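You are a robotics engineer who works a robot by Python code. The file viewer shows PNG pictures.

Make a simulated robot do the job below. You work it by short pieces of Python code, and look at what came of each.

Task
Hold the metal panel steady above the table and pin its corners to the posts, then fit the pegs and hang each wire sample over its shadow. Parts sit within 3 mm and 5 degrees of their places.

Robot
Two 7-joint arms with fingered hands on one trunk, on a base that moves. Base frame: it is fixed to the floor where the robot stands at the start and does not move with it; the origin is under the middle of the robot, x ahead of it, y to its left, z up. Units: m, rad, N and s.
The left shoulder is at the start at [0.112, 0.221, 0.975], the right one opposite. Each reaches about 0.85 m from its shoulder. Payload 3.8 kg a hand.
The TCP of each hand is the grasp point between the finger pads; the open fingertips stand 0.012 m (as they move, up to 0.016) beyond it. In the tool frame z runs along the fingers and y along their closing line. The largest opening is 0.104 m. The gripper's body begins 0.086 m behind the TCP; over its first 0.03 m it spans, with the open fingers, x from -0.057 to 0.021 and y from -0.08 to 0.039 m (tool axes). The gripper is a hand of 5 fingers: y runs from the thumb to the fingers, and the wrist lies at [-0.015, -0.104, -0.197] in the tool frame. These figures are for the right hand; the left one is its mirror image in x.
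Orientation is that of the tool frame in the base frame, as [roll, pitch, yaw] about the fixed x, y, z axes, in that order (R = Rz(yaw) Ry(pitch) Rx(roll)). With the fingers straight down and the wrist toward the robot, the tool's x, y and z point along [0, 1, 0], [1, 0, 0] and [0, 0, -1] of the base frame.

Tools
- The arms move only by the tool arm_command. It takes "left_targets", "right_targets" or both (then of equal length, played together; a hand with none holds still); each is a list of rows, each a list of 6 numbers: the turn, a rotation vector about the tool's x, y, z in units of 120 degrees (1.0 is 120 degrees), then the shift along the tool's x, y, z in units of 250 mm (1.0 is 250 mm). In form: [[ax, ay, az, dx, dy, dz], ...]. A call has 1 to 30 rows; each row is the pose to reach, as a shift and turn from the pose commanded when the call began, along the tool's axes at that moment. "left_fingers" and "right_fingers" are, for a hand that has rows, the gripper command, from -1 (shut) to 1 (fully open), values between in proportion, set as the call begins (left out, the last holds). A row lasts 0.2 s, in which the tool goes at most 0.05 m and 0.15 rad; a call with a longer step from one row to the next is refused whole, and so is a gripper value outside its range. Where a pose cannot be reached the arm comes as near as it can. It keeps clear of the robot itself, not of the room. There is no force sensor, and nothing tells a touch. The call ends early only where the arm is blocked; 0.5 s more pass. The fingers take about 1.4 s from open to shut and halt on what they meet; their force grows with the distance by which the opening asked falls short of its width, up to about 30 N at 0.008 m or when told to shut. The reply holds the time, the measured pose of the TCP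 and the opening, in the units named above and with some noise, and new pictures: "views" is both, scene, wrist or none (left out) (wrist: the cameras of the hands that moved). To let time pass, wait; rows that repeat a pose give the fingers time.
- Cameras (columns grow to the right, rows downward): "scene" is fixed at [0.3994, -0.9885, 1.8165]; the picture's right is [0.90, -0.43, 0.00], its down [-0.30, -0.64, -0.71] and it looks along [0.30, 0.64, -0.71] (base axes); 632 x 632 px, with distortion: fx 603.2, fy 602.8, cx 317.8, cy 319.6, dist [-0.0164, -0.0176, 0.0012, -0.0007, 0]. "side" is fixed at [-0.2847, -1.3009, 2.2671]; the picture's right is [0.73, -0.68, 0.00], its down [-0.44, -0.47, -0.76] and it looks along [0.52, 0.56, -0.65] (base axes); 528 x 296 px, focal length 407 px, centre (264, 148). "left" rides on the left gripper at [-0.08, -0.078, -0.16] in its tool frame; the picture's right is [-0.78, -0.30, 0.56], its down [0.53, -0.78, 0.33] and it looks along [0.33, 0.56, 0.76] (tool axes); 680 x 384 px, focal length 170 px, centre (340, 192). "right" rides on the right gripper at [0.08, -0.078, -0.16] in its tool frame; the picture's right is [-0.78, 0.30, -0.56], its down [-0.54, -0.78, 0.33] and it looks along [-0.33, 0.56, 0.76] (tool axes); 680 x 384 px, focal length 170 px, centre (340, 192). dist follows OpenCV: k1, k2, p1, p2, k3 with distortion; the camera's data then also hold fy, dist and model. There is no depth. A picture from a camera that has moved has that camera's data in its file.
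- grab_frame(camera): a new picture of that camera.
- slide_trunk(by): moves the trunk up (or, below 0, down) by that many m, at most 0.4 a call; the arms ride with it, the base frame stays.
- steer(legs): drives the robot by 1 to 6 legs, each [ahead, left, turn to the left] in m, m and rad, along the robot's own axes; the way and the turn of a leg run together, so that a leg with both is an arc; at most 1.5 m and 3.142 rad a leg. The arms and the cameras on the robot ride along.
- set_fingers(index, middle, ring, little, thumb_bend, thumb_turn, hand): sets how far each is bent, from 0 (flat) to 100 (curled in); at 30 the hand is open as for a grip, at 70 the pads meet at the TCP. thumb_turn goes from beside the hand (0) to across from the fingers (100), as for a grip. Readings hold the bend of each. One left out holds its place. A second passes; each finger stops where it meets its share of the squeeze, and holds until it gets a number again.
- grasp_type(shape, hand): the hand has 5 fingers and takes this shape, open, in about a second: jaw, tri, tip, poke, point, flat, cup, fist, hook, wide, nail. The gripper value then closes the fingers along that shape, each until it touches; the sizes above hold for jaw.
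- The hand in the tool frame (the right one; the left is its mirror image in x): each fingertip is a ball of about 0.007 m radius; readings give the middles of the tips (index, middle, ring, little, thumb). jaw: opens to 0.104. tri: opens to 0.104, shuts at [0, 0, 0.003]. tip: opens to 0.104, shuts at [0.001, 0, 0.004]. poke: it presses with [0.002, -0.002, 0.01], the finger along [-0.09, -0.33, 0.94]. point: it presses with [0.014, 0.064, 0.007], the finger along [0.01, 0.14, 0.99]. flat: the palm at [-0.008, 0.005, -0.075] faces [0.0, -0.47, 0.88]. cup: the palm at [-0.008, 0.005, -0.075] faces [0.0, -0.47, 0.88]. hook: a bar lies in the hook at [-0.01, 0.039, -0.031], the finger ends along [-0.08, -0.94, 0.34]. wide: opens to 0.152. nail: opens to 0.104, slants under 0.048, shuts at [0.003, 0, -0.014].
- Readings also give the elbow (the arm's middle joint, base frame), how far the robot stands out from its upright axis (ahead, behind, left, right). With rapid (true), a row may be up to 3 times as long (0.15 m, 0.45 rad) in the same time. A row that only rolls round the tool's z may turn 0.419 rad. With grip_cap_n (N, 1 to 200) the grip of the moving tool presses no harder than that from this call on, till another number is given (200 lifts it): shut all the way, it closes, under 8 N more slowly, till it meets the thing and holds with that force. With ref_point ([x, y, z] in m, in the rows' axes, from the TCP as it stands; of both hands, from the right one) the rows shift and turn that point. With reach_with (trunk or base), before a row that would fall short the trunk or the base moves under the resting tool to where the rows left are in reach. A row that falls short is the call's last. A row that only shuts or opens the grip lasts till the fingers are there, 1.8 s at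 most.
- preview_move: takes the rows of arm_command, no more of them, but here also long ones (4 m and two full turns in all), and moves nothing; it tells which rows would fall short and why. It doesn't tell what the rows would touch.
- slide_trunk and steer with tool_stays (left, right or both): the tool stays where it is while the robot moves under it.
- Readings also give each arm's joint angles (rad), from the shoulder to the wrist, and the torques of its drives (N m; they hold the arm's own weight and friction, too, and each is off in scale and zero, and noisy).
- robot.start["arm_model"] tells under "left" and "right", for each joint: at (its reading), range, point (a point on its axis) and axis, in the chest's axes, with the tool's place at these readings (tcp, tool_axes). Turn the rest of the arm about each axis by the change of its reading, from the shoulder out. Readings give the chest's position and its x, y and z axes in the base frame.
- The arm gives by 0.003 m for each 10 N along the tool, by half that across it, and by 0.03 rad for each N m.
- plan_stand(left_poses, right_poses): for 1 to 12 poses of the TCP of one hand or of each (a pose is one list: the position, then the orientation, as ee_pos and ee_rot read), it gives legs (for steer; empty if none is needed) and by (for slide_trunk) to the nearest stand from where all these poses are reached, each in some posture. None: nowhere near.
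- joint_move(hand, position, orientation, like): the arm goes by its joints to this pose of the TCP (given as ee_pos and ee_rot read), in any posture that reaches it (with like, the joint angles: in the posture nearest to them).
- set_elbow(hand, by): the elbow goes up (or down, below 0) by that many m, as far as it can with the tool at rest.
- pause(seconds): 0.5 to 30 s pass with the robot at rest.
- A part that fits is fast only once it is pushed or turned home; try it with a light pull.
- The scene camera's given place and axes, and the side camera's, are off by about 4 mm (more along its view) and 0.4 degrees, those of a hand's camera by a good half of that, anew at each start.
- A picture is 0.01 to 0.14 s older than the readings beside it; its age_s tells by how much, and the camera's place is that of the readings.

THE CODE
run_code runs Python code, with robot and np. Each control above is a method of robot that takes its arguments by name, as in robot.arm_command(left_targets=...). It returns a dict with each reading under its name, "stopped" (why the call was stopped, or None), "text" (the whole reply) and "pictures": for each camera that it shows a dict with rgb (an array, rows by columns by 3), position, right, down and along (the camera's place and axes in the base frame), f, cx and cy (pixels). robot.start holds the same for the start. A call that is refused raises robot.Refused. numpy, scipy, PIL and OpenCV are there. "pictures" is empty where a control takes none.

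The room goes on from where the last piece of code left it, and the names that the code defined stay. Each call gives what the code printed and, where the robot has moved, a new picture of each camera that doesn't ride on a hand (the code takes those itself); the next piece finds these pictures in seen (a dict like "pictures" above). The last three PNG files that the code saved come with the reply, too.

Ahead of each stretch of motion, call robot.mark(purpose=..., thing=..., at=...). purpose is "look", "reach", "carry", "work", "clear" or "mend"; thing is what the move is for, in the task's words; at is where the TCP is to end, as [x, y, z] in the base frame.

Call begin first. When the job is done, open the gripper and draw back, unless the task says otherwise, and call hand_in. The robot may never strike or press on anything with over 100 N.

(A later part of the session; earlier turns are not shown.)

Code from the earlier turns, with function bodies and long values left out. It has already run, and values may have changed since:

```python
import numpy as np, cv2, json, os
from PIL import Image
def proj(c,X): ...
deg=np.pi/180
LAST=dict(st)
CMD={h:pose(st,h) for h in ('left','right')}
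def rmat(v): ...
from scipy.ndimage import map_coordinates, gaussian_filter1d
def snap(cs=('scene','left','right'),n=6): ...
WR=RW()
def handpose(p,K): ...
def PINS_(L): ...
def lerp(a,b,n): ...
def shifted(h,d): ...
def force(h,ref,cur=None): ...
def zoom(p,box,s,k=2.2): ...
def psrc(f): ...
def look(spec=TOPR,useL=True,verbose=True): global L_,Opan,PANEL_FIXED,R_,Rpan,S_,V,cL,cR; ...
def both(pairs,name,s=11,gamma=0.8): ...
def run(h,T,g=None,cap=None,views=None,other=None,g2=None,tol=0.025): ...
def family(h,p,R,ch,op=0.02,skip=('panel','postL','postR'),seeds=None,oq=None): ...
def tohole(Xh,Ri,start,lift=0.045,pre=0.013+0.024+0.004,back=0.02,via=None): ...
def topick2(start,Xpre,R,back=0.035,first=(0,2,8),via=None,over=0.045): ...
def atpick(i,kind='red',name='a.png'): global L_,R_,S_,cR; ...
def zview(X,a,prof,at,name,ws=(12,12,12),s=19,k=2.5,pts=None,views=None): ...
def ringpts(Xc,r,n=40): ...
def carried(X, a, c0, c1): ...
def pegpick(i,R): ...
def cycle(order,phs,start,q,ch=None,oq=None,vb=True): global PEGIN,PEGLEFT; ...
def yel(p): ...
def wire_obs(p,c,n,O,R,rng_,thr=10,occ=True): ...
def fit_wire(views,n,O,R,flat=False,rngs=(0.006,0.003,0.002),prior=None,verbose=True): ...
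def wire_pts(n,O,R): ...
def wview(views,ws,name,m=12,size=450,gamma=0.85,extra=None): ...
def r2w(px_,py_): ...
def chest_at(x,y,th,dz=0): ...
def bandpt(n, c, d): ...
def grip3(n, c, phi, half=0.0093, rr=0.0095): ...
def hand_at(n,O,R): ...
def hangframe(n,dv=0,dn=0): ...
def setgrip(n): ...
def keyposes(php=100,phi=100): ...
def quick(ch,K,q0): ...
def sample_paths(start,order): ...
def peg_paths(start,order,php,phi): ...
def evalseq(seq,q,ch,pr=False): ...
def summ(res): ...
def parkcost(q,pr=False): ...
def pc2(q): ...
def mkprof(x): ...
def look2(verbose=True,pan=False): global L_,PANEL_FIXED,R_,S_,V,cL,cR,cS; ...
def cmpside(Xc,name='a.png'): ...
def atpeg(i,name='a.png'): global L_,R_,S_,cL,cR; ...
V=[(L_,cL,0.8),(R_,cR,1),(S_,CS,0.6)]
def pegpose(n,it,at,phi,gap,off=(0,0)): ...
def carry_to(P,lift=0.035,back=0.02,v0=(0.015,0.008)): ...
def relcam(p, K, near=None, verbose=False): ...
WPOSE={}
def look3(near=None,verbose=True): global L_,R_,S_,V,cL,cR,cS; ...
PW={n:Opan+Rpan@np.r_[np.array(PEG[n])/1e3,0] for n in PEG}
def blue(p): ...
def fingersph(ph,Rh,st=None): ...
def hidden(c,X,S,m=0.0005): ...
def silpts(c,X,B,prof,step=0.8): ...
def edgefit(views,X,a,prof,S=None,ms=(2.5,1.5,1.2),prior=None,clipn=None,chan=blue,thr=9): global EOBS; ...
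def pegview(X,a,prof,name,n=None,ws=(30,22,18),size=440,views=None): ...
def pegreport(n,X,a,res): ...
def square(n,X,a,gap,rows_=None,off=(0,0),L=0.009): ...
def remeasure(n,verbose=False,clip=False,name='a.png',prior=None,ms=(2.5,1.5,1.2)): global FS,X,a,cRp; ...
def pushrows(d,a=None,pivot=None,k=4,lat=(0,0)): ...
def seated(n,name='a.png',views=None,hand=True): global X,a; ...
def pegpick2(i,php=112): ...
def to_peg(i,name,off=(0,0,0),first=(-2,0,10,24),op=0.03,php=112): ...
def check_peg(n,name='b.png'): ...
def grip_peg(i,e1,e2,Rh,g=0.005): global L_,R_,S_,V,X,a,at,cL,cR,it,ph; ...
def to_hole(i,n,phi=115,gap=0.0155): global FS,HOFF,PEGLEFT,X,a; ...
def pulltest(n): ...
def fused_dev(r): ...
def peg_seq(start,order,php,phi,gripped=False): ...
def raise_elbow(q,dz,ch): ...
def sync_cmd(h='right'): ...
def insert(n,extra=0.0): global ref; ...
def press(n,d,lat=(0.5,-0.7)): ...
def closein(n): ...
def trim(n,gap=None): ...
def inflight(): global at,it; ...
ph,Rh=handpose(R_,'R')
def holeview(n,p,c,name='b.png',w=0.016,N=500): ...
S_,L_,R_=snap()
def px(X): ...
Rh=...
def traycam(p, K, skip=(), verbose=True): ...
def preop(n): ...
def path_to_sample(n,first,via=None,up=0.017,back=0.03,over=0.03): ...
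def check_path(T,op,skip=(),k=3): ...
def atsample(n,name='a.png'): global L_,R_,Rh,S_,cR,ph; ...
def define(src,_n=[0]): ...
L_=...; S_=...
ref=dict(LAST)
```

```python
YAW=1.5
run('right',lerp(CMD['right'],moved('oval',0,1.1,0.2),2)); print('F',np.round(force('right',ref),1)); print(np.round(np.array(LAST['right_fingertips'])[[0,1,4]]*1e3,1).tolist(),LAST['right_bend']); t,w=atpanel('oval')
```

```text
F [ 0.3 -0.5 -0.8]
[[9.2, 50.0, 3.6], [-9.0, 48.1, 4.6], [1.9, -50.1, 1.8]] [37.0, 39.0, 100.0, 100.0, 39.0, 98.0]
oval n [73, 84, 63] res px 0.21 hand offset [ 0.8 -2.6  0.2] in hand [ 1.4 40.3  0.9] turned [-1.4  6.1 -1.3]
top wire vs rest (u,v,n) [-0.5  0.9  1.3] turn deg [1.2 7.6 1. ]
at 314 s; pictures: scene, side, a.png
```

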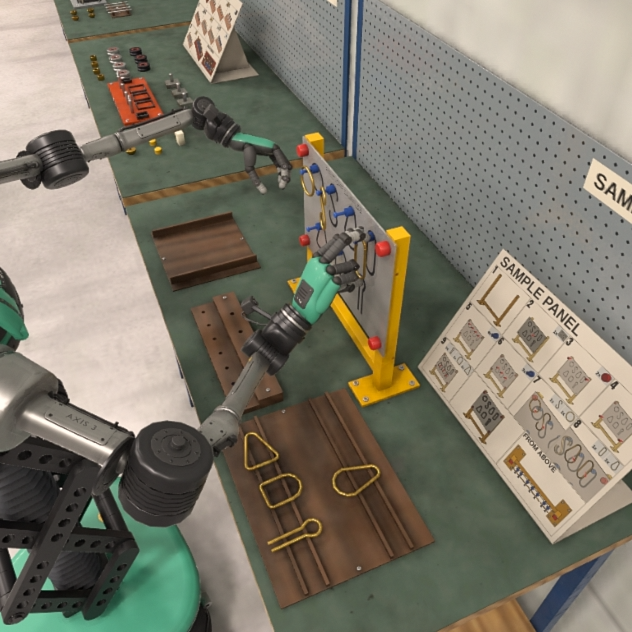

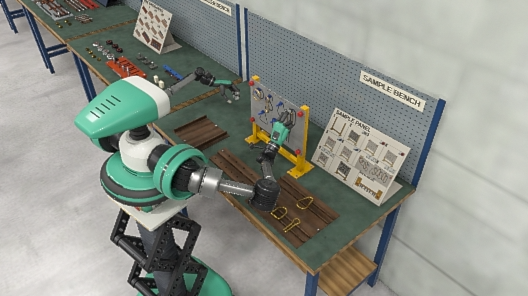

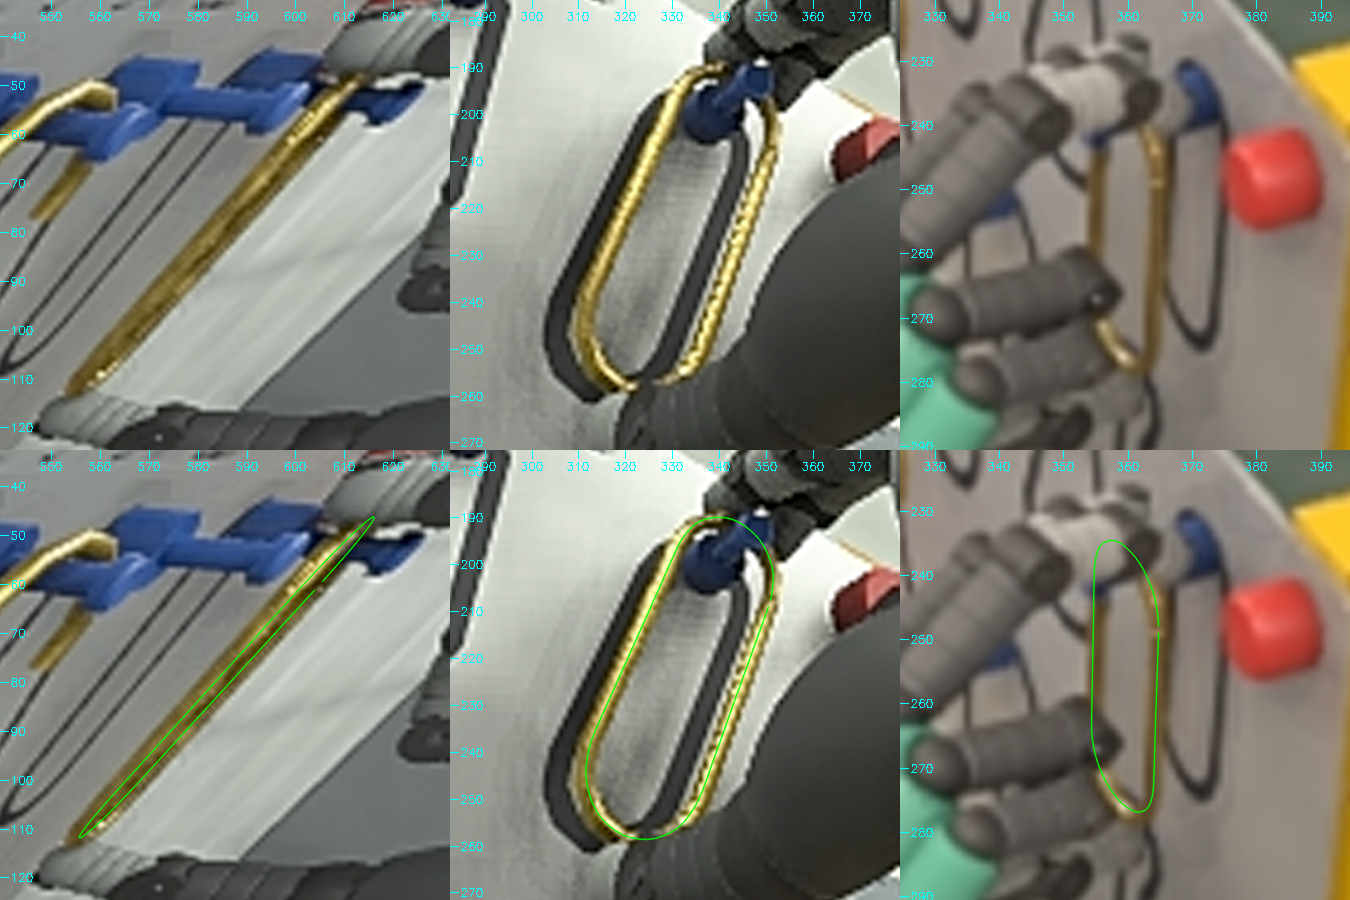

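```python
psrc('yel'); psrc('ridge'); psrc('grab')
tl=[]
for p,c,_ in V:
    U=proj(c,wire_pts('oval',Ow,Rw)); f=p['f32'] if 'f32' in p else p['rgb'].astype(float)
    col=np.array([map_coordinates(f[...,k],[U[:,1],U[:,0]],order=1) for k in range(3)]).T
    print(np.round(col[::9]).astype(int).tolist())
    ce=(U.min(0)+U.max(0))/2; w=int(np.ptp(U,axis=0).max()/2+10); x0,y0=(np.round(ce)-w).astype(int); g=f[max(y0,0):y0+2*w,x0:x0+2*w]
    chm=(g[...,0]+g[...,1])/2-g[...,2]; out=[]
    for im in (g,np.dstack([chm*2.2]*3),np.dstack([(g[...,2]-0.6*chm)*1.1]*3)):
        out.append(cv2.resize(np.clip(im,0,255).astype(np.uint8),(400,400),interpolation=cv2.INTER_NEAREST))
    tl.append(np.vstack(out))
Image.fromarray(np.hstack(tl)).save('a.png')
```

```text
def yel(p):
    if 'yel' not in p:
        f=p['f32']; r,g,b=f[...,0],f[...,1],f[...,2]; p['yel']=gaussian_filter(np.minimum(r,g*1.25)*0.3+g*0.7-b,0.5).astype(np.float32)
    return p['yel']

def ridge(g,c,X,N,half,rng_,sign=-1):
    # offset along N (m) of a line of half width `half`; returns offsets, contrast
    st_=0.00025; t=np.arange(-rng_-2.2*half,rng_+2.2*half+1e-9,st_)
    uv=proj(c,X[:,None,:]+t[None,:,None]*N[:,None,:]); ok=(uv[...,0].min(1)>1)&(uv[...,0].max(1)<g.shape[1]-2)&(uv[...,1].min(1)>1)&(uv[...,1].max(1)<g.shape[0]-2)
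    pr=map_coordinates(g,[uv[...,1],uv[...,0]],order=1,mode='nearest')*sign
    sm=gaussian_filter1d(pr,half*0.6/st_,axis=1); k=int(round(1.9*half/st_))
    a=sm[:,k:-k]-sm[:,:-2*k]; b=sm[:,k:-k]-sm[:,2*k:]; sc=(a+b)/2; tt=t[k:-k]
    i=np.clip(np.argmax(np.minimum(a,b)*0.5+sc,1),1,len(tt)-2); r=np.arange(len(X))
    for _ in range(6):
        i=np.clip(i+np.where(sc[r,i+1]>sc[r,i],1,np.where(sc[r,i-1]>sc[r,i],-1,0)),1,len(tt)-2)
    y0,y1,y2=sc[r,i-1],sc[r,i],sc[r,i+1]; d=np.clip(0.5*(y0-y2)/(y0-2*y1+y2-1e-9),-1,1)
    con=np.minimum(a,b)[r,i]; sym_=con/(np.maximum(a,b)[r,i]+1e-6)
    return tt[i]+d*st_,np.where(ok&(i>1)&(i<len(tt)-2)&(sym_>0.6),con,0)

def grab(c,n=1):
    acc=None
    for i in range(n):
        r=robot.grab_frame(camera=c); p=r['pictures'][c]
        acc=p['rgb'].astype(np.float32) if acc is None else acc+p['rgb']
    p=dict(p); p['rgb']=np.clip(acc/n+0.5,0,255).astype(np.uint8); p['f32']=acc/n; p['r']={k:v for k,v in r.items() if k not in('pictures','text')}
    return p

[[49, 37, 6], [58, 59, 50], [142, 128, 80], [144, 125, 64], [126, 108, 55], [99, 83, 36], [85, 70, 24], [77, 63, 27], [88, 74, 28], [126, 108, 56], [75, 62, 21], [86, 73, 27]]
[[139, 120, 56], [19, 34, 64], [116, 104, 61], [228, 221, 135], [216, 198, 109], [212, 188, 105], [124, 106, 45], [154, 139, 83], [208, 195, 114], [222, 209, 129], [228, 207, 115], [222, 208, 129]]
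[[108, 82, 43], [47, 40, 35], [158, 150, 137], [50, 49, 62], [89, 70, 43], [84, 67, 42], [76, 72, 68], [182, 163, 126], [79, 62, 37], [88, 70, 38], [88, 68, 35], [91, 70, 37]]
at 314 s; pictures: a.png
```

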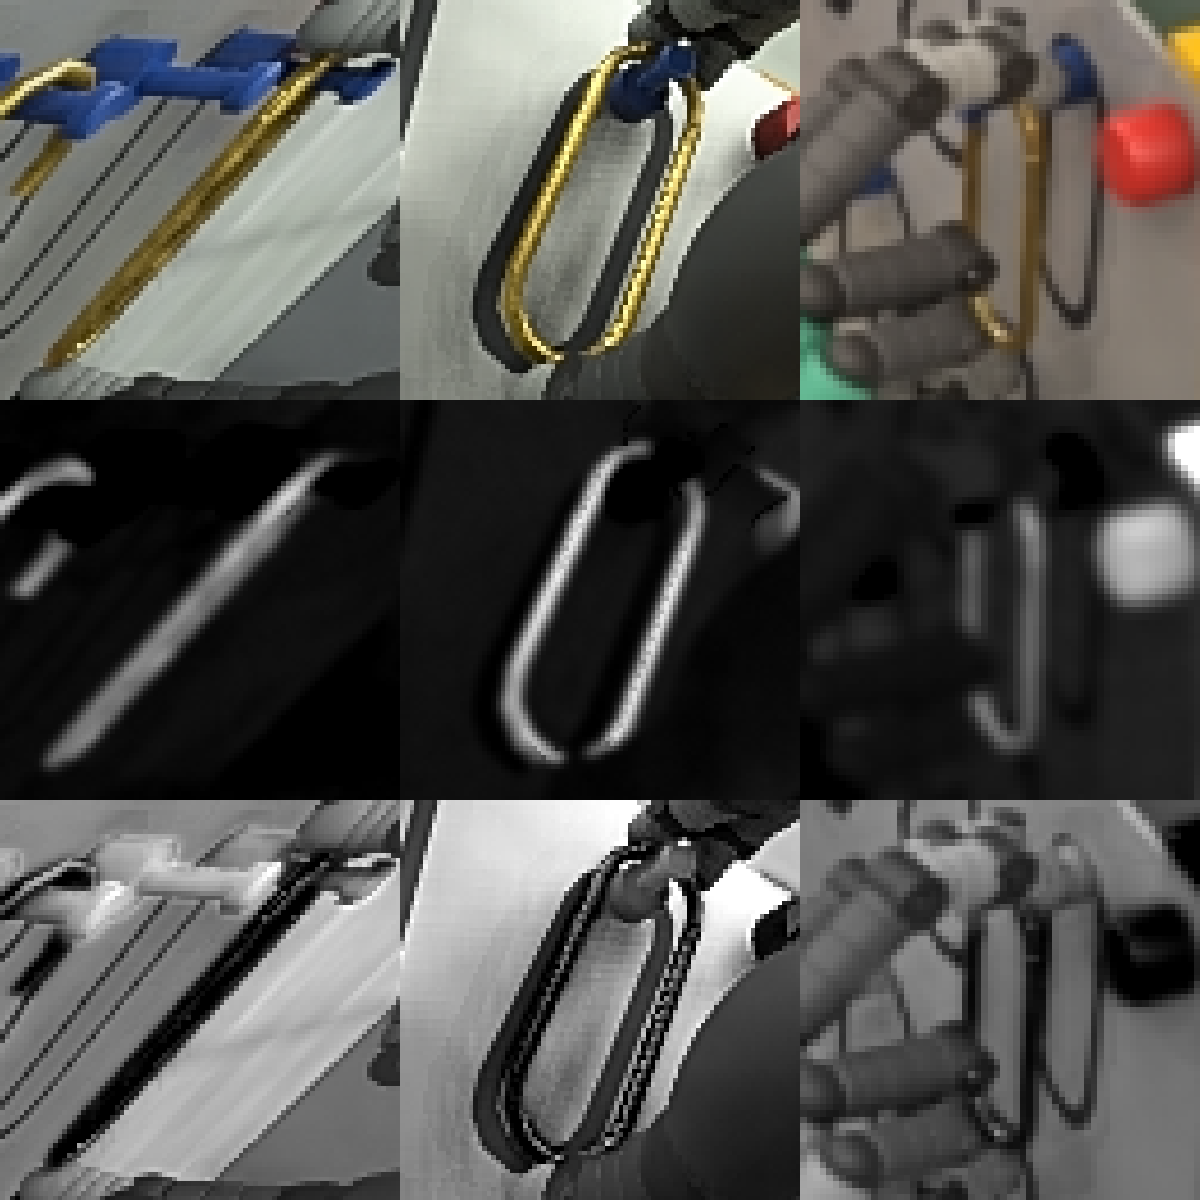

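```python
define('''
def nchan(p):
    if 'nch' not in p:
        f=p['f32']; chm=(f[...,0]+f[...,1])/2-f[...,2]; p['chm']=chm.astype(np.float32); p['nch']=(f[...,2]-0.55*np.clip(chm,0,None)).astype(np.float32)
    return p['nch'],p['chm']
def dens(n,k=1):
    P,cl=SP[n]; return P,tang(P,cl),cl
WRAD=0.0025
def edge_model(c,n,O,R):
    P,t,cl=dens(n); P3=np.c_[P,0*P[:,0]]; X=O+P3@R.T; T3=np.c_[t,0*t[:,0]]@R.T; d=X-c['t']; N=np.cross(T3,d); s=np.linalg.norm(N,axis=1)/np.linalg.norm(d,axis=1); N/=np.linalg.norm(N,axis=1)[:,None]
    return X,T3,N,s,cl
def edge_obs(p,c,n,O,R,m,S=None,minout=62):
    X,T3,N,s,cl=edge_model(c,n,O,R); g,chm=nchan(p); ok0=s>0.45
    if not cl: ok0[:2]=False; ok0[-2:]=False
    tv=proj(c,X+0.001*T3)-proj(c,X); nv=np.c_[-tv[:,1],tv[:,0]]; nv/=np.linalg.norm(nv,axis=1)[:,None]; U0=proj(c,X); out=[]
    D=X-c['t']; L=np.linalg.norm(D,axis=1); D=D/L[:,None]; idx=np.arange(len(X)); far=np.abs(idx[:,None]-idx[None]); far=np.minimum(far,len(X)-far) if cl else far
    for sg in (1,-1):
        E=X+sg*WRAD*N; U=proj(c,E); nn=nv*np.sign(np.sum((U-U0)*nv,1))[:,None]; hw=np.abs(np.sum((U-U0)*nv,1))
        Eo=X+sg*N*(WRAD*(1+1.6/hw))[:,None]; De=Eo-c['t']; De/=np.linalg.norm(De,axis=1)[:,None]
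        dist=np.linalg.norm(np.cross(De[:,None],D[None]),axis=2)*L[None]; ok=ok0&~((dist<WRAD)&(far>2)).any(1)&inview(p,c,E,5)
        if S is not None: ok&=~hidden(c,E,S,m=0.0005)
        t=np.arange(-m-1.5,m+1.51,0.1); xy=[U[:,1,None]+nn[:,1,None]*t,U[:,0,None]+nn[:,0,None]*t]
        pr=gaussian_filter1d(map_coordinates(g,xy,order=1,mode='nearest'),3,axis=1); cr=map_coordinates(chm,xy,order=1,mode='nearest')
        k=7; gr=pr[:,22:-8]-pr[:,8:-22]; ins=pr[:,:-30]; ou=pr[:,30:]; ci=cr[:,:-30]; co=cr[:,30:]; cm=cr[:,5:-25]
        sc=gr*(cm>16)*(co<cm+5); i=sc.argmax(1); r=idx
        ok&=(i>0)&(i<sc.shape[1]-1)&(gr[r,i]>22)&(pr[r,i+25]>minout)&(pr[r,i+5]<0.6*pr[r,i+25])&(co[r,i]>-12)&(sc[r,np.maximum(i-1,0)]>0)&(sc[r,np.minimum(i+1,sc.shape[1]-1)]>0)
        out.append((idx[ok],np.full(ok.sum(),sg),(U+nn*t[15:-15][i][:,None])[ok],nn[ok]))
    return [np.concatenate(a) for a in zip(*out)]
EB={'L':0.0,'R':0.0,'S':0.0}
def kind(p): return 'S' if p['rgb'].shape[0]>500 else ('L' if p is L_ else 'R')
def fit_edges(views,n,O,R,ms=(2.0,1.2,0.9),S=None,bsig=0.08,prior=None,verbose=True):
    global WOBS
    C=np.r_[SP[n][0].mean(0),0]; nb=len(views); b0=np.array([EB[kind(p)] for p,_,_ in views])
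    for m in ms:
        ob=[edge_obs(p,c,n,O,R,m,S) for p,c,w in views]; Cw=O+R@C
        def mk(x): RR=rmat(R@x[3:6])@R; return Cw+x[:3]-RR@C,RR
        def f(x):
            OO,RR=mk(x); r=[]
            for k,((p,c,w),(i,sg,U,nn)) in enumerate(zip(views,ob)):
                if len(i)==0: continue
                X,T3,N,s,cl=edge_model(c,n,OO,RR); r.append((np.sum((proj(c,X[i]+(sg*WRAD)[:,None]*N[i])-U)*nn,1)+b0[k]+x[6+k])*w/0.25)
            r=np.concatenate(r); r=np.sign(r)*np.sqrt(np.log1p(r*r)); r=[r,x[6:]/bsig*3]
            if n=='ring': r.append(x[5:6]/0.001)
            if prior: r.append(prior(OO,RR))
            return np.concatenate(r)
        s=least_squares(f,np.zeros(6+nb),x_scale=[.001]*3+[.02]*3+[.3]*nb,max_nfev=25); O,R=mk(s.x)
    WOBS=ob; cov=np.linalg.inv(s.jac.T@s.jac+1e-9*np.eye(6+nb)); sd=np.sqrt(np.diag(cov))*3
    if verbose: print(n,'n',[len(o[0]) for o in ob],'res %.2f'%(np.median(np.abs(s.fun))*0.25),'bias',np.round(b0+s.x[6:],2),'sd twist %.1f'%(sd[4]/deg),end=' ')
    return O,R
def eview(views,n,O,R,name,m=8,size=450):
    tl=[]
    for k,(p,c,_) in enumerate(views):
        X,T3,N,s,cl=edge_model(c,n,O,R); A=proj(c,X); ce=(A.min(0)+A.max(0))/2; w=int(np.ptp(A,axis=0).max()/2+m); box=np.r_[np.round(ce)-w,np.round(ce)+w]; s=size/(2*w)
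        im=cv2.resize(crop(p,box,s,None,gamma=0.85),(size,size)); im2=im.copy()
        for sg in (1,-1): cv2.polylines(im2,[np.round(((proj(c,X+sg*WRAD*N)-box[:2]+.5)*s-.5)*16).astype(np.int32)],cl,(0,255,0),1,cv2.LINE_AA,4)
        for q in WOBS[k][2]: cv2.circle(im2,(int((q[0]-box[0]+.5)*s),int((q[1]-box[1]+.5)*s)),1,(255,0,255),-1)
        tl.append(np.vstack([im,im2]))
    Image.fromarray(np.hstack(tl)).save(name)
''')
for n in ('ring','S'):
    near=PW[n]+WR@[0,-0.03,0]; vs=[(L_,dict(relcam(L_,'L',near)),1),(S_,dict(relcam(S_,'S',near)),1)]
    O,R=fit_edges(vs,n,*WPOSE[n],bsig=3); O,R=unspin(n,O,R,WR); wreport(n,O,R); eview(vs,n,O,R,'b.png' if n=='ring' else 'c.png')
FS=fingersph(ph,Rh)
O,R=fit_edges(V,'oval',Ow,Rw,S=FS,bsig=3); wreport('oval',O,R); eview(V,'oval',O,R,'a.png')
for sub in ([0,1],[1,2],[0,2]):
    O2,R2=fit_edges([V[k] for k in sub],'oval',O,R,S=FS,bsig=3); wreport('oval',O2,R2)
```

```text
ring n [87, 60] res 0.16 bias [-0.08  0.25] sd twist 0.3 top wire vs rest (u,v,n) [ 1.9 -0.7 -0. ] turn deg [0.7 1.8 0. ]
S n [127, 54] res 0.18 bias [-0.15  0.23] sd twist 0.6 top wire vs rest (u,v,n) [ 0.1 -0.4  1. ] turn deg [  0.2 -10.3   1.6]
oval n [72, 89, 101] res 0.11 bias [ 0.26 -0.07  0.22] sd twist 1.0 top wire vs rest (u,v,n) [-0.1  1.1  0.2] turn deg [0.4 7.1 0.7]
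oval n [72, 88] res 0.09 bias [ 0.04 -0.03] sd twist 1.7 top wire vs rest (u,v,n) [-0.4  0.9  0.3] turn deg [0.5 6.  1. ]
oval n [89, 101] res 0.13 bias [-0.04  0.17] sd twist 1.1 top wire vs rest (u,v,n) [-0.1  1.2 -0.3] turn deg [0.1 6.1 0.7]
oval n [72, 105] res 0.09 bias [0.2  0.17] sd twist 1.2 top wire vs rest (u,v,n) [1.  2.1 0.2] turn deg [ 0.4  6.7 -0.4]
at 314 s; pictures: b.png, c.png, a.png
```

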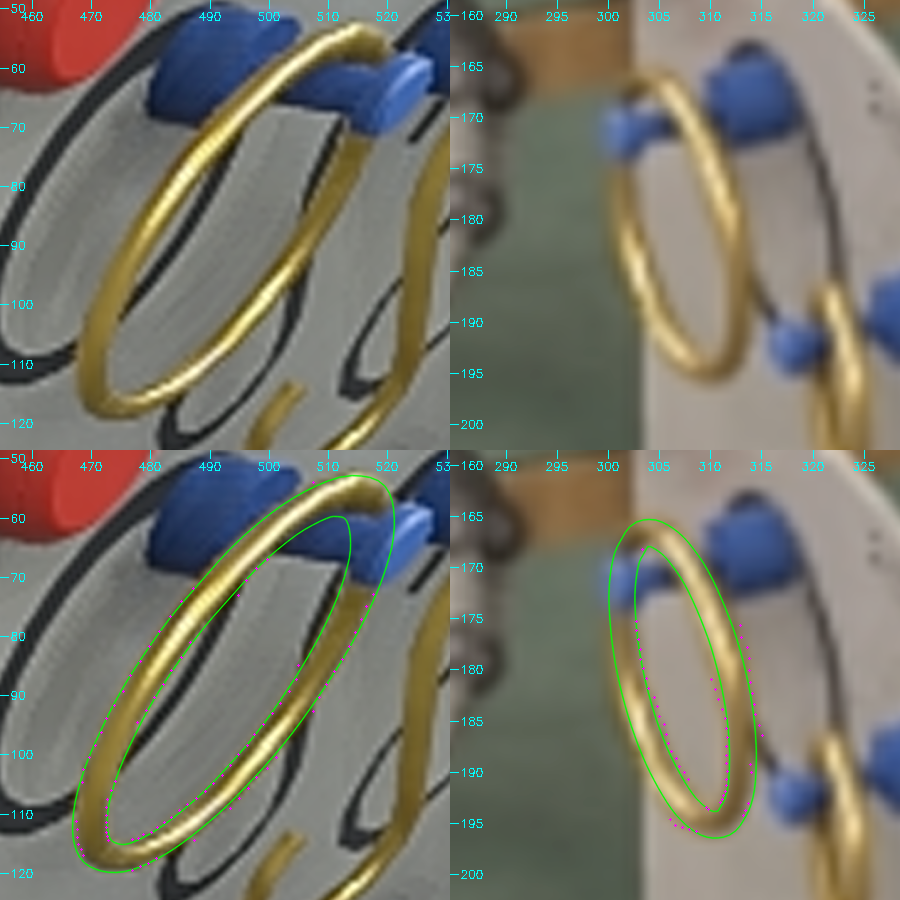

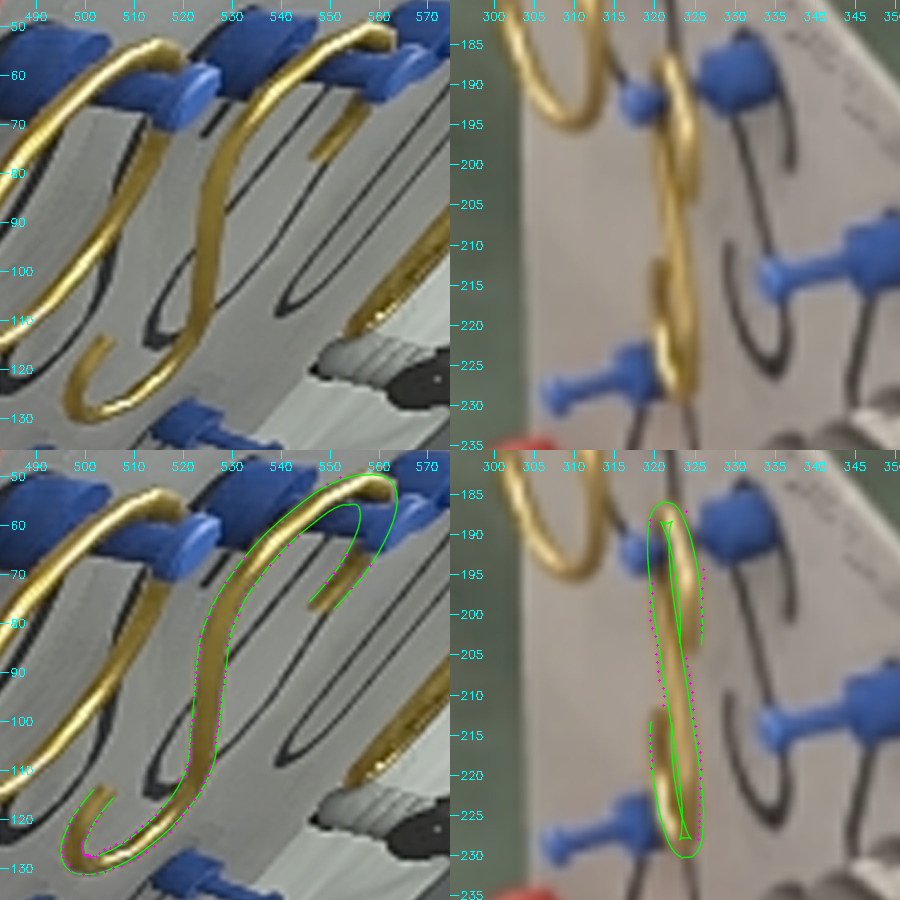

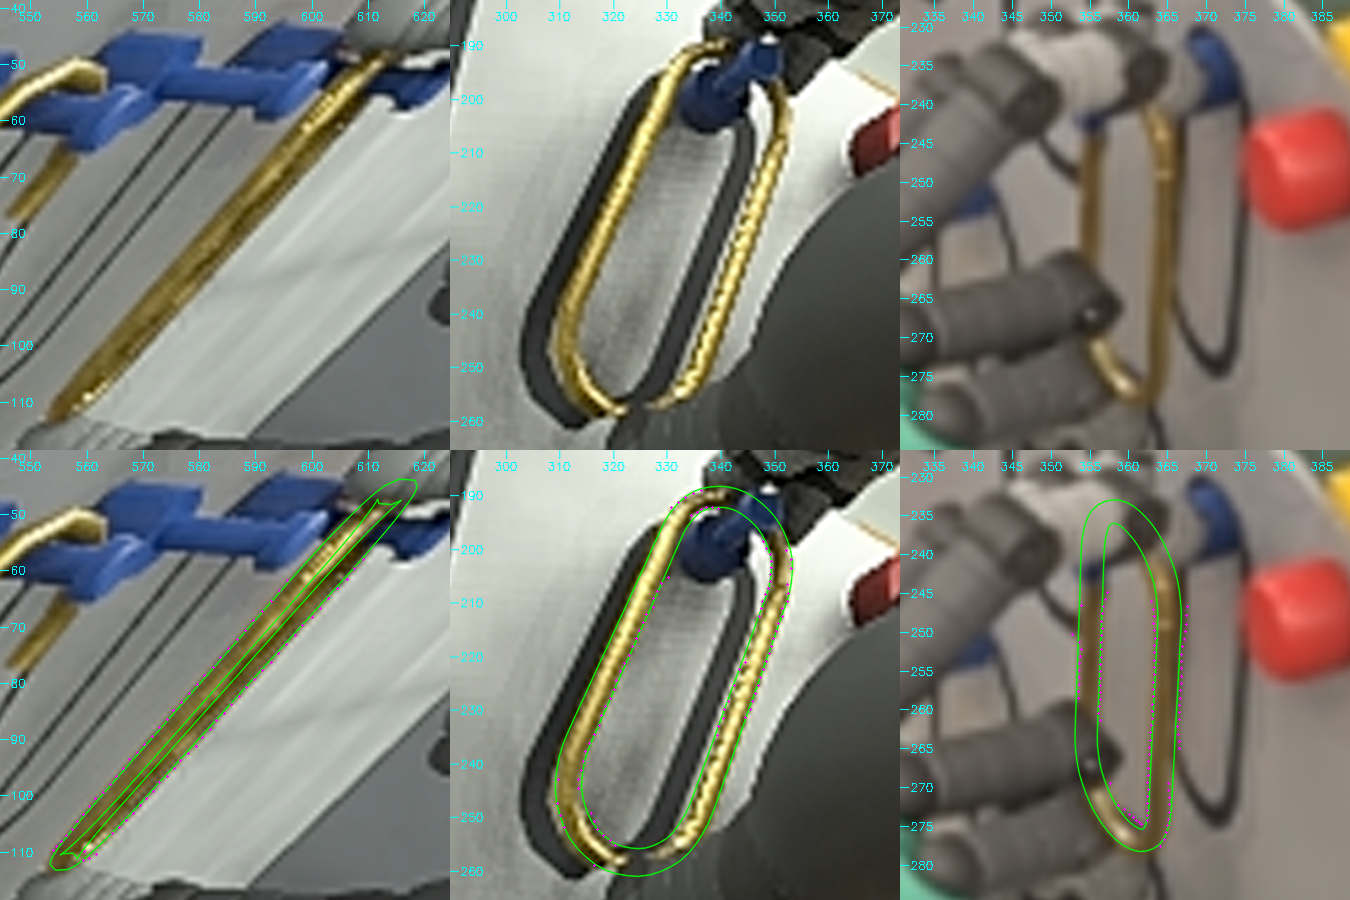

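```python
EB.update(L=-0.08,R=-0.05,S=0.22)
define('''
def atpanel(n,name='a.png',grip=True,start=None):
    global Ow,Rw,INH,ph,Rh
    look3(PW[n]+WR@[0,-0.03,0],False); ph,Rh=handpose(R_,'R'); O0,R0=start or (ph+Rh@INH[0],Rh@INH[1]); old=INH
    O1,R1=fit_wire(V,n,O0,R0,rngs=(0.006,0.003),verbose=False)
    if np.linalg.norm(wire_pts(n,O1,R1)-wire_pts(n,O0,R0),axis=1).max()<0.003: O1,R1=O0,R0
    Ow,Rw=fit_edges(V,n,O1,R1,ms=(2.2,1.4,1.0,0.9),S=fingersph(ph,Rh)); Ow,Rw=unspin(n,Ow,Rw,WR)
    if grip:
        INH=((Ow-ph)@Rh,Rh.T@Rw); print('hand offset',np.round((ph-CMD['right'][0])@WR*1e3,1),'in hand',np.round(INH[0]*1e3,1),'turned',np.round(rvec(INH[1]@old[1].T)/deg,1))
    eview(V,n,Ow,Rw,name); return wreport(n,Ow,Rw)
def check_hung(n,name='b.png',useR=False):
    near=PW[n]+WR@[0,-0.03,0]; vs=[(L_,dict(relcam(L_,'L',near)),1),(S_,dict(relcam(S_,'S',near)),1)]+([(R_,dict(relcam(R_,'R',near)),1)] if useR else [])
    O,R=fit_edges(vs,n,*WPOSE[n],ms=(2.5,1.5,1.0,0.9)); O,R=unspin(n,O,R,WR); WPOSE[n]=(O,R); t,w=wreport(n,O,R)
    d=(wire_pts(n,O,R)-wire_pts(n,*hangframe(n)))@WR*1e3; print('   vs shadow: mean',np.round(d.mean(0),1),'max %.1f'%np.linalg.norm(d,axis=1).max())
    if name: eview(vs,n,O,R,name)
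''')
t,w=atpanel('oval')
YAW=1.0
run('right',lerp(CMD['right'],moved('oval',0,0.6,0.2),2)); print('F',np.round(force('right',ref),1)); print(np.round(np.array(LAST['right_fingertips'])[[0,1,4]]*1e3,1).tolist(),LAST['right_bend']); t,w=atpanel('oval')
```

```text
oval n [71, 89, 98] res 0.13 bias [-0.06 -0.05  0.2 ] sd twist 0.6 hand offset [ 0.8 -2.6  0.2] in hand [ 1.  40.5  1.9] turned [ 0.8 -1.8  0.2]
top wire vs rest (u,v,n) [-0.3  1.   0.2] turn deg [0.4 5.8 1. ]
F [ 0.5 -0.5  0.8]
[[8.6, 50.6, 3.4], [-9.0, 48.1, 4.6], [0.4, -49.0, 2.8]] [36.0, 39.0, 100.0, 100.0, 38.0, 98.0]
oval n [149, 88, 87] res 0.12 bias [-0.08 -0.02  0.15] sd twist 0.4 hand offset [ 1.1 -3.   0.2] in hand [ 1.5 41.   1.4] turned [-0.8 -8.7 -0.7]
top wire vs rest (u,v,n) [-0.1  0.7  0.8] turn deg [ 1.1 -7.6  0.8]
at 315 s; pictures: scene, side, a.png
```

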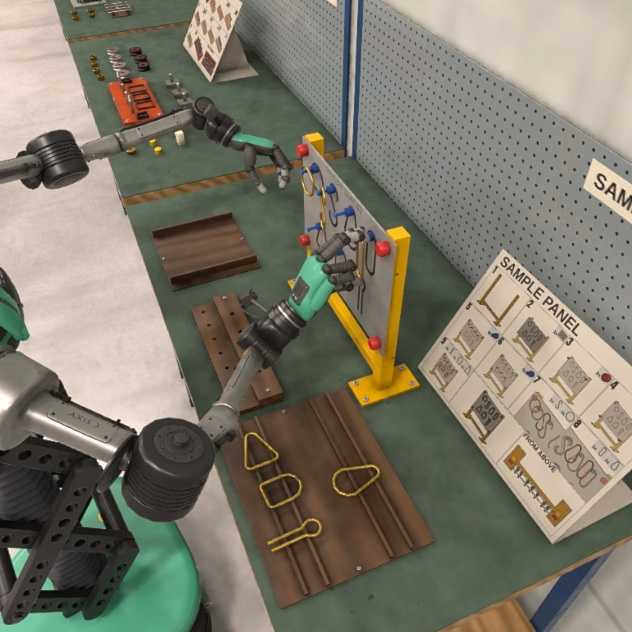

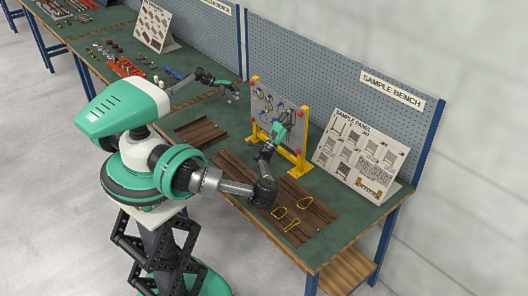

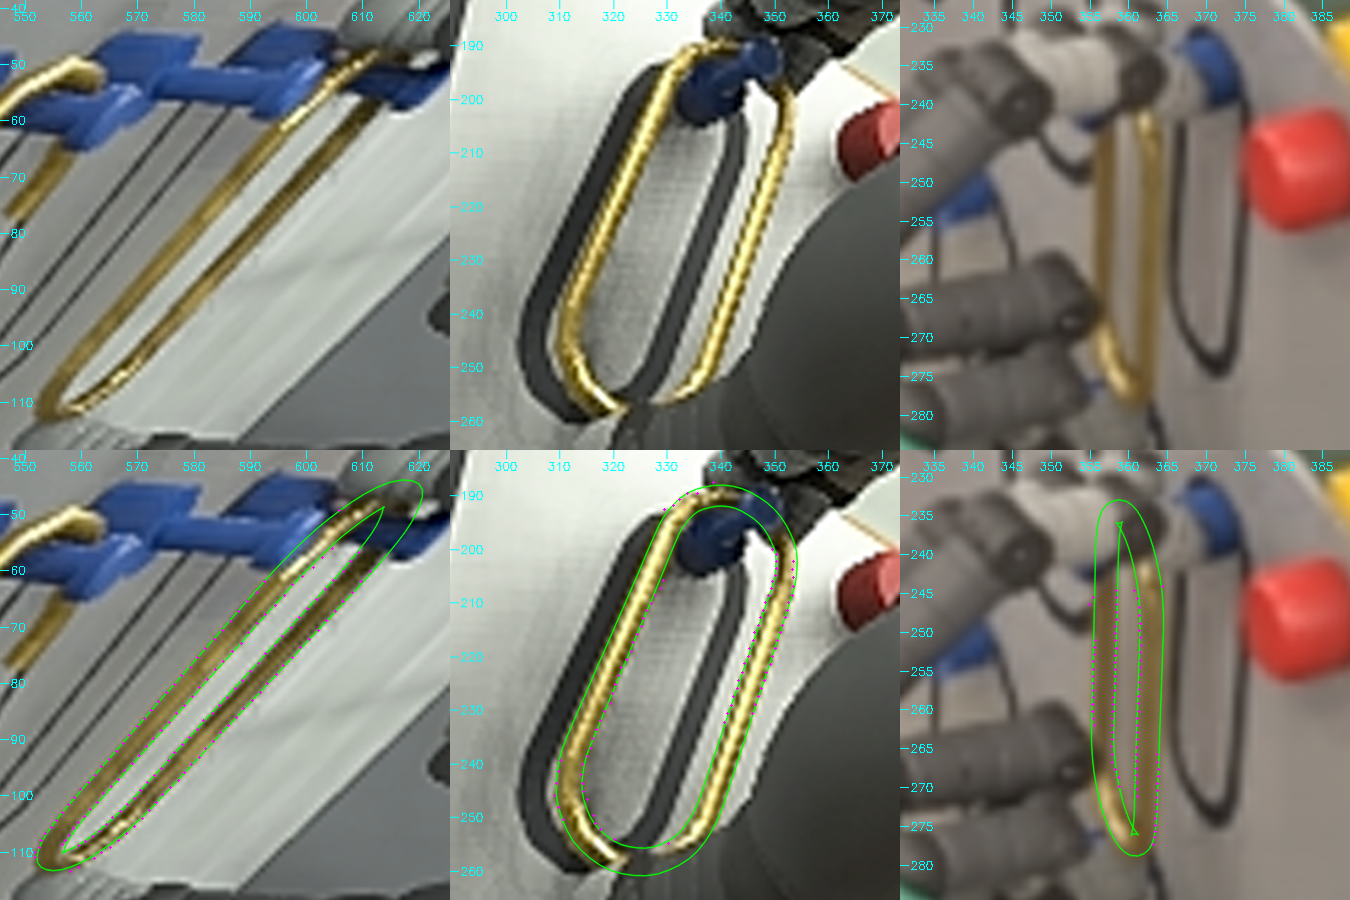

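```python
robot.mark(purpose='mend',thing='wire sample: oval link',at=[float(x) for x in shifted('right',[0,1.7,0])[0]])
run('right',lerp(CMD['right'],shifted('right',[0,1.8,0]),2)); print('F',np.round(force('right',ref),1)); print(np.round(np.array(LAST['right_fingertips'])[[0,1,4]]*1e3,1).tolist(),LAST['right_bend']); t,w=atpanel('oval')
def tipsin():
    tips=ph+np.array(LAST['right_fingertips'])[[0,1,4]]@Rh.T; return np.round((tips-Ow)@Rw*1e3,1).tolist()
print(tipsin())
```

```text
F [ 0.1 -1.  -1.1]
[[8.8, 47.2, 3.3], [-8.8, 45.0, 3.9], [-0.2, -42.5, 3.9]] [38.0, 41.0, 100.0, 100.0, 41.0, 99.0]
oval n [145, 74, 50] res 0.13 bias [-0.09 -0.04  0.19] sd twist 0.5 hand offset [ 0.7 -2.5  0.1] in hand [ 1.7 37.   1.5] turned [-6.6 -8.4 -2.6]
top wire vs rest (u,v,n) [-0.9 -1.   1.5] turn deg [  8.2 -15.8   2.7]
[[-7.3, 10.2, -0.9], [8.9, 6.8, -7.4], [0.8, -78.7, 11.4]]
at 316 s; pictures: scene, side, a.png
```

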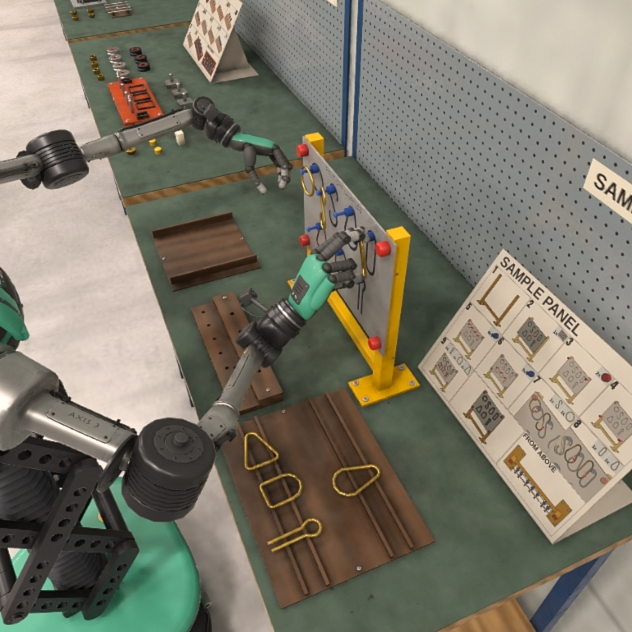

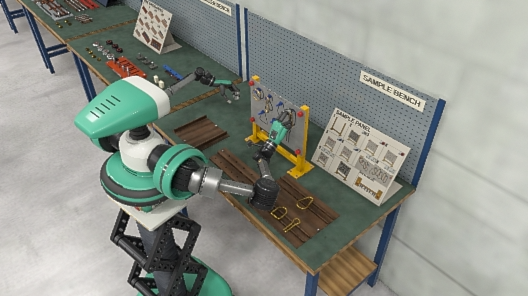

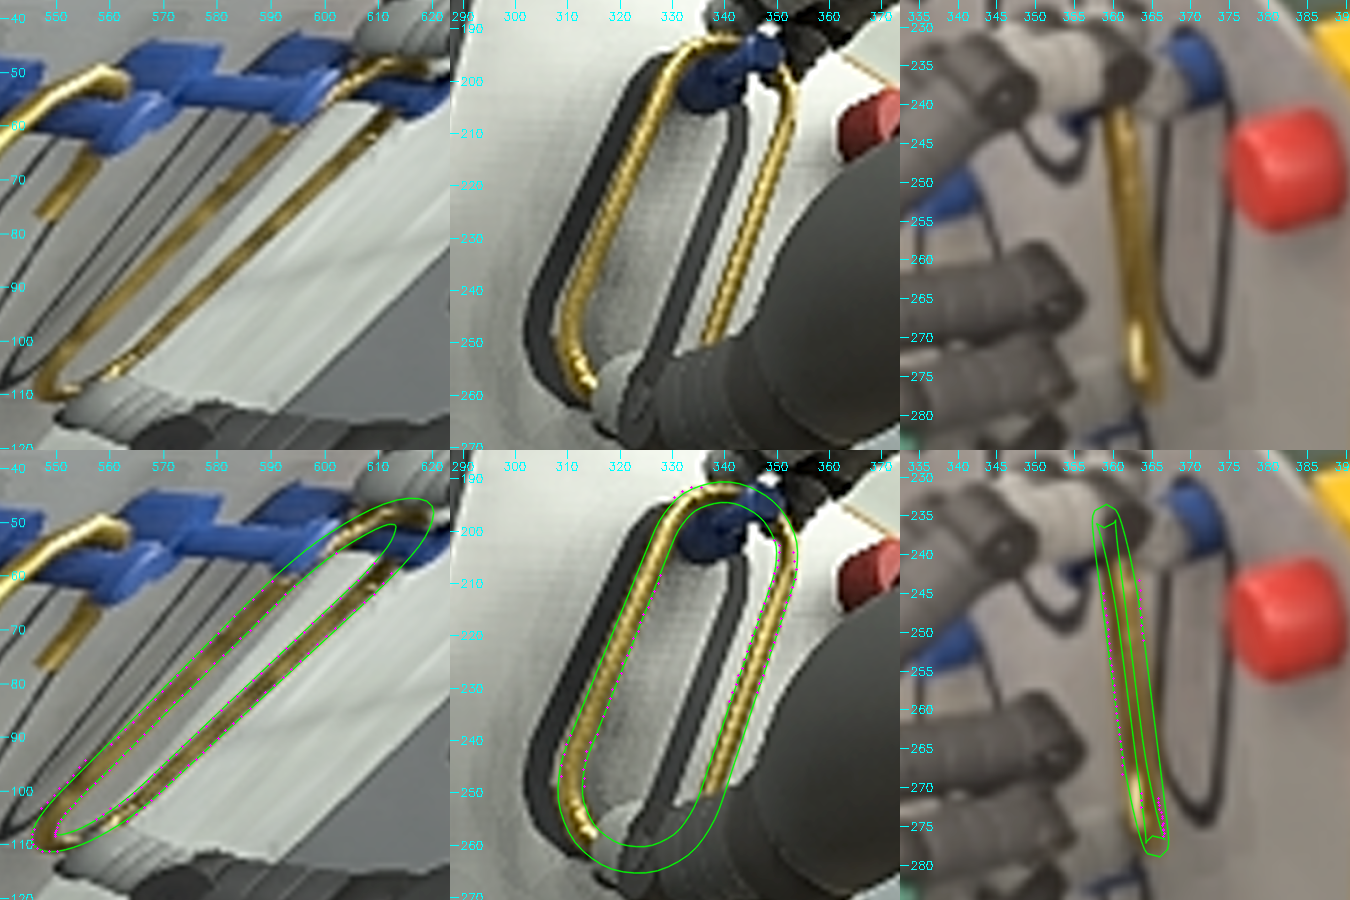

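```python
run('right',[CMD['right']],g=1.0); print(LAST['clock'],np.round(np.array(LAST['right_fingertips'])[[0,1,4]]*1e3,1).tolist(),LAST['right_bend'])
def quick(n,start=None,name='a.png'):
    global Ow,Rw,S_,L_,R_,V,ph,Rh
    S_,L_,R_=snap(n=1); near=PW[n]+WR@[0,-0.03,0]; V=[(L_,relcam(L_,'L',near),0.8),(R_,relcam(R_,'R',near),1),(S_,relcam(S_,'S',near),0.7)]; ph,Rh=handpose(R_,'R')
    O,R=start or (Ow,Rw); O,R=fit_wire(V[1:2],n,O,R,rngs=(0.008,0.004),verbose=False,prior=lambda O_,R_:(O_-O)/0.0007)
    Ow,Rw=fit_edges(V,n,O,R,ms=(2.5,1.6,1.0,0.9),S=fingersph(ph,Rh)); t=wreport(n,Ow,Rw); eview(V,n,Ow,Rw,name); return t
O0=Ow.copy(); R0=WR@rmat(np.array([0,-14*deg,0]))
quick('oval',(O0,R0))
```

```text
321.1 [[8.9, 57.1, 4.7], [-9.2, 59.3, 4.3], [-0.2, -58.7, 2.0]] [31.0, 30.0, 95.0, 96.0, 33.0, 97.0]
oval n [157, 76, 105] res 0.13 bias [-0.08 -0.03  0.14] sd twist 0.4 top wire vs rest (u,v,n) [-0.3 -1.1  1.1] turn deg [ 0.8 -8.2  0.3]
at 322 s; pictures: scene, side, a.png
```

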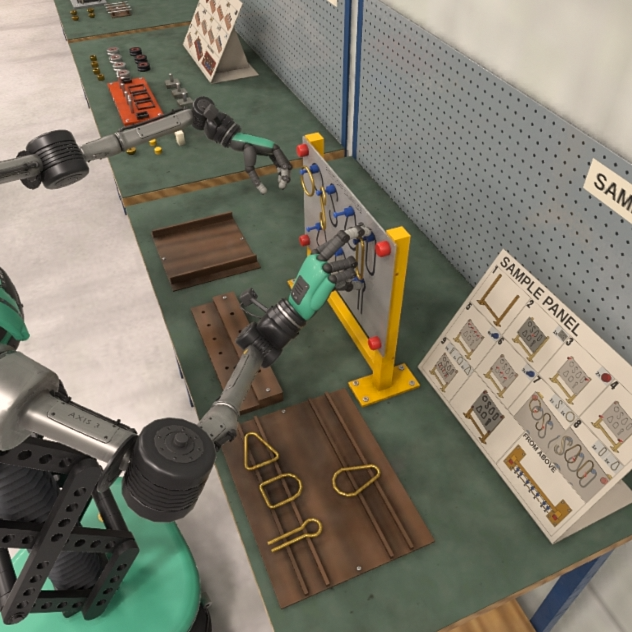

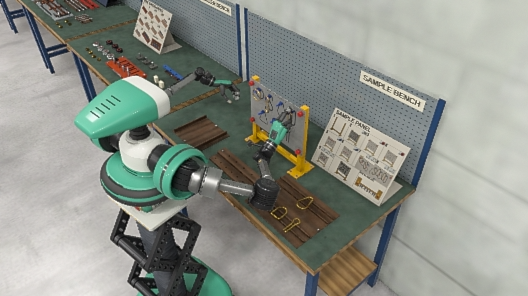

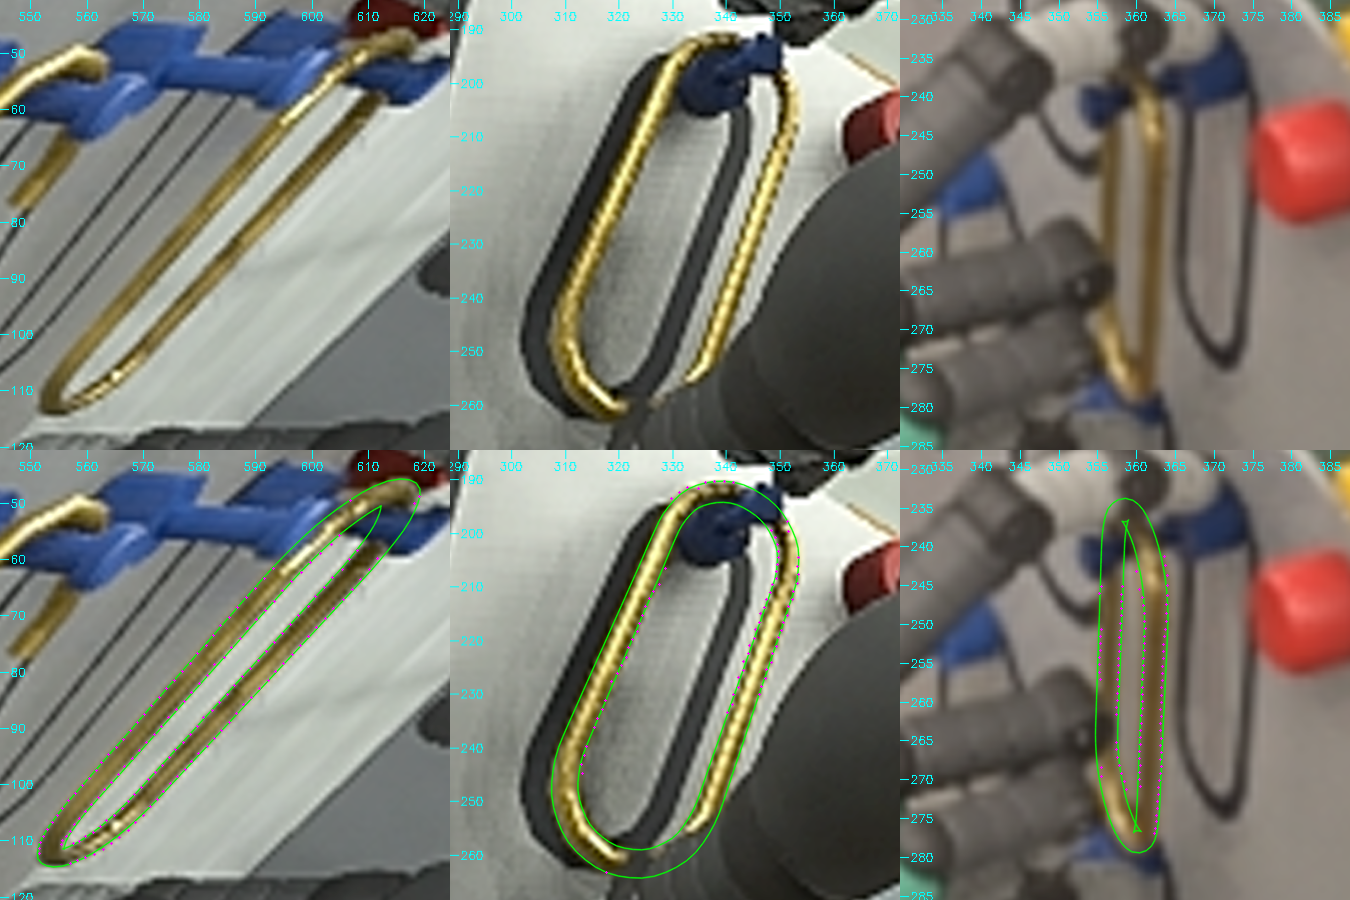

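```python
for k in range(4):
    quick('oval'); print('clock',R_['r'].get('clock'))
check_hung('S',None)
```

```text
oval n [157, 80, 105] res 0.14 bias [-0.09 -0.03  0.14] sd twist 0.4 top wire vs rest (u,v,n) [-0.3 -1.1  1.1] turn deg [ 0.8 -8.2  0.2]
clock None
oval n [157, 80, 105] res 0.12 bias [-0.08 -0.03  0.14] sd twist 0.4 top wire vs rest (u,v,n) [-0.3 -1.1  1.1] turn deg [ 0.8 -8.1  0.3]
clock None
oval n [157, 81, 105] res 0.13 bias [-0.09 -0.03  0.14] sd twist 0.4 top wire vs rest (u,v,n) [-0.4 -1.1  1.1] turn deg [ 0.8 -8.1  0.3]
clock None
oval n [157, 80, 104] res 0.13 bias [-0.08 -0.03  0.14] sd twist 0.4 top wire vs rest (u,v,n) [-0.3 -1.2  1.1] turn deg [ 0.8 -8.1  0.2]
clock None
S n [129, 54] res 0.17 bias [-0.11  0.22] sd twist 0.5 top wire vs rest (u,v,n) [ 0.  -0.5  1. ] turn deg [  0.3 -10.3   1.7]
   vs shadow: mean [ 1.7 -0.5  0.9] max 4.4
at 331 s; pictures: a.png
```

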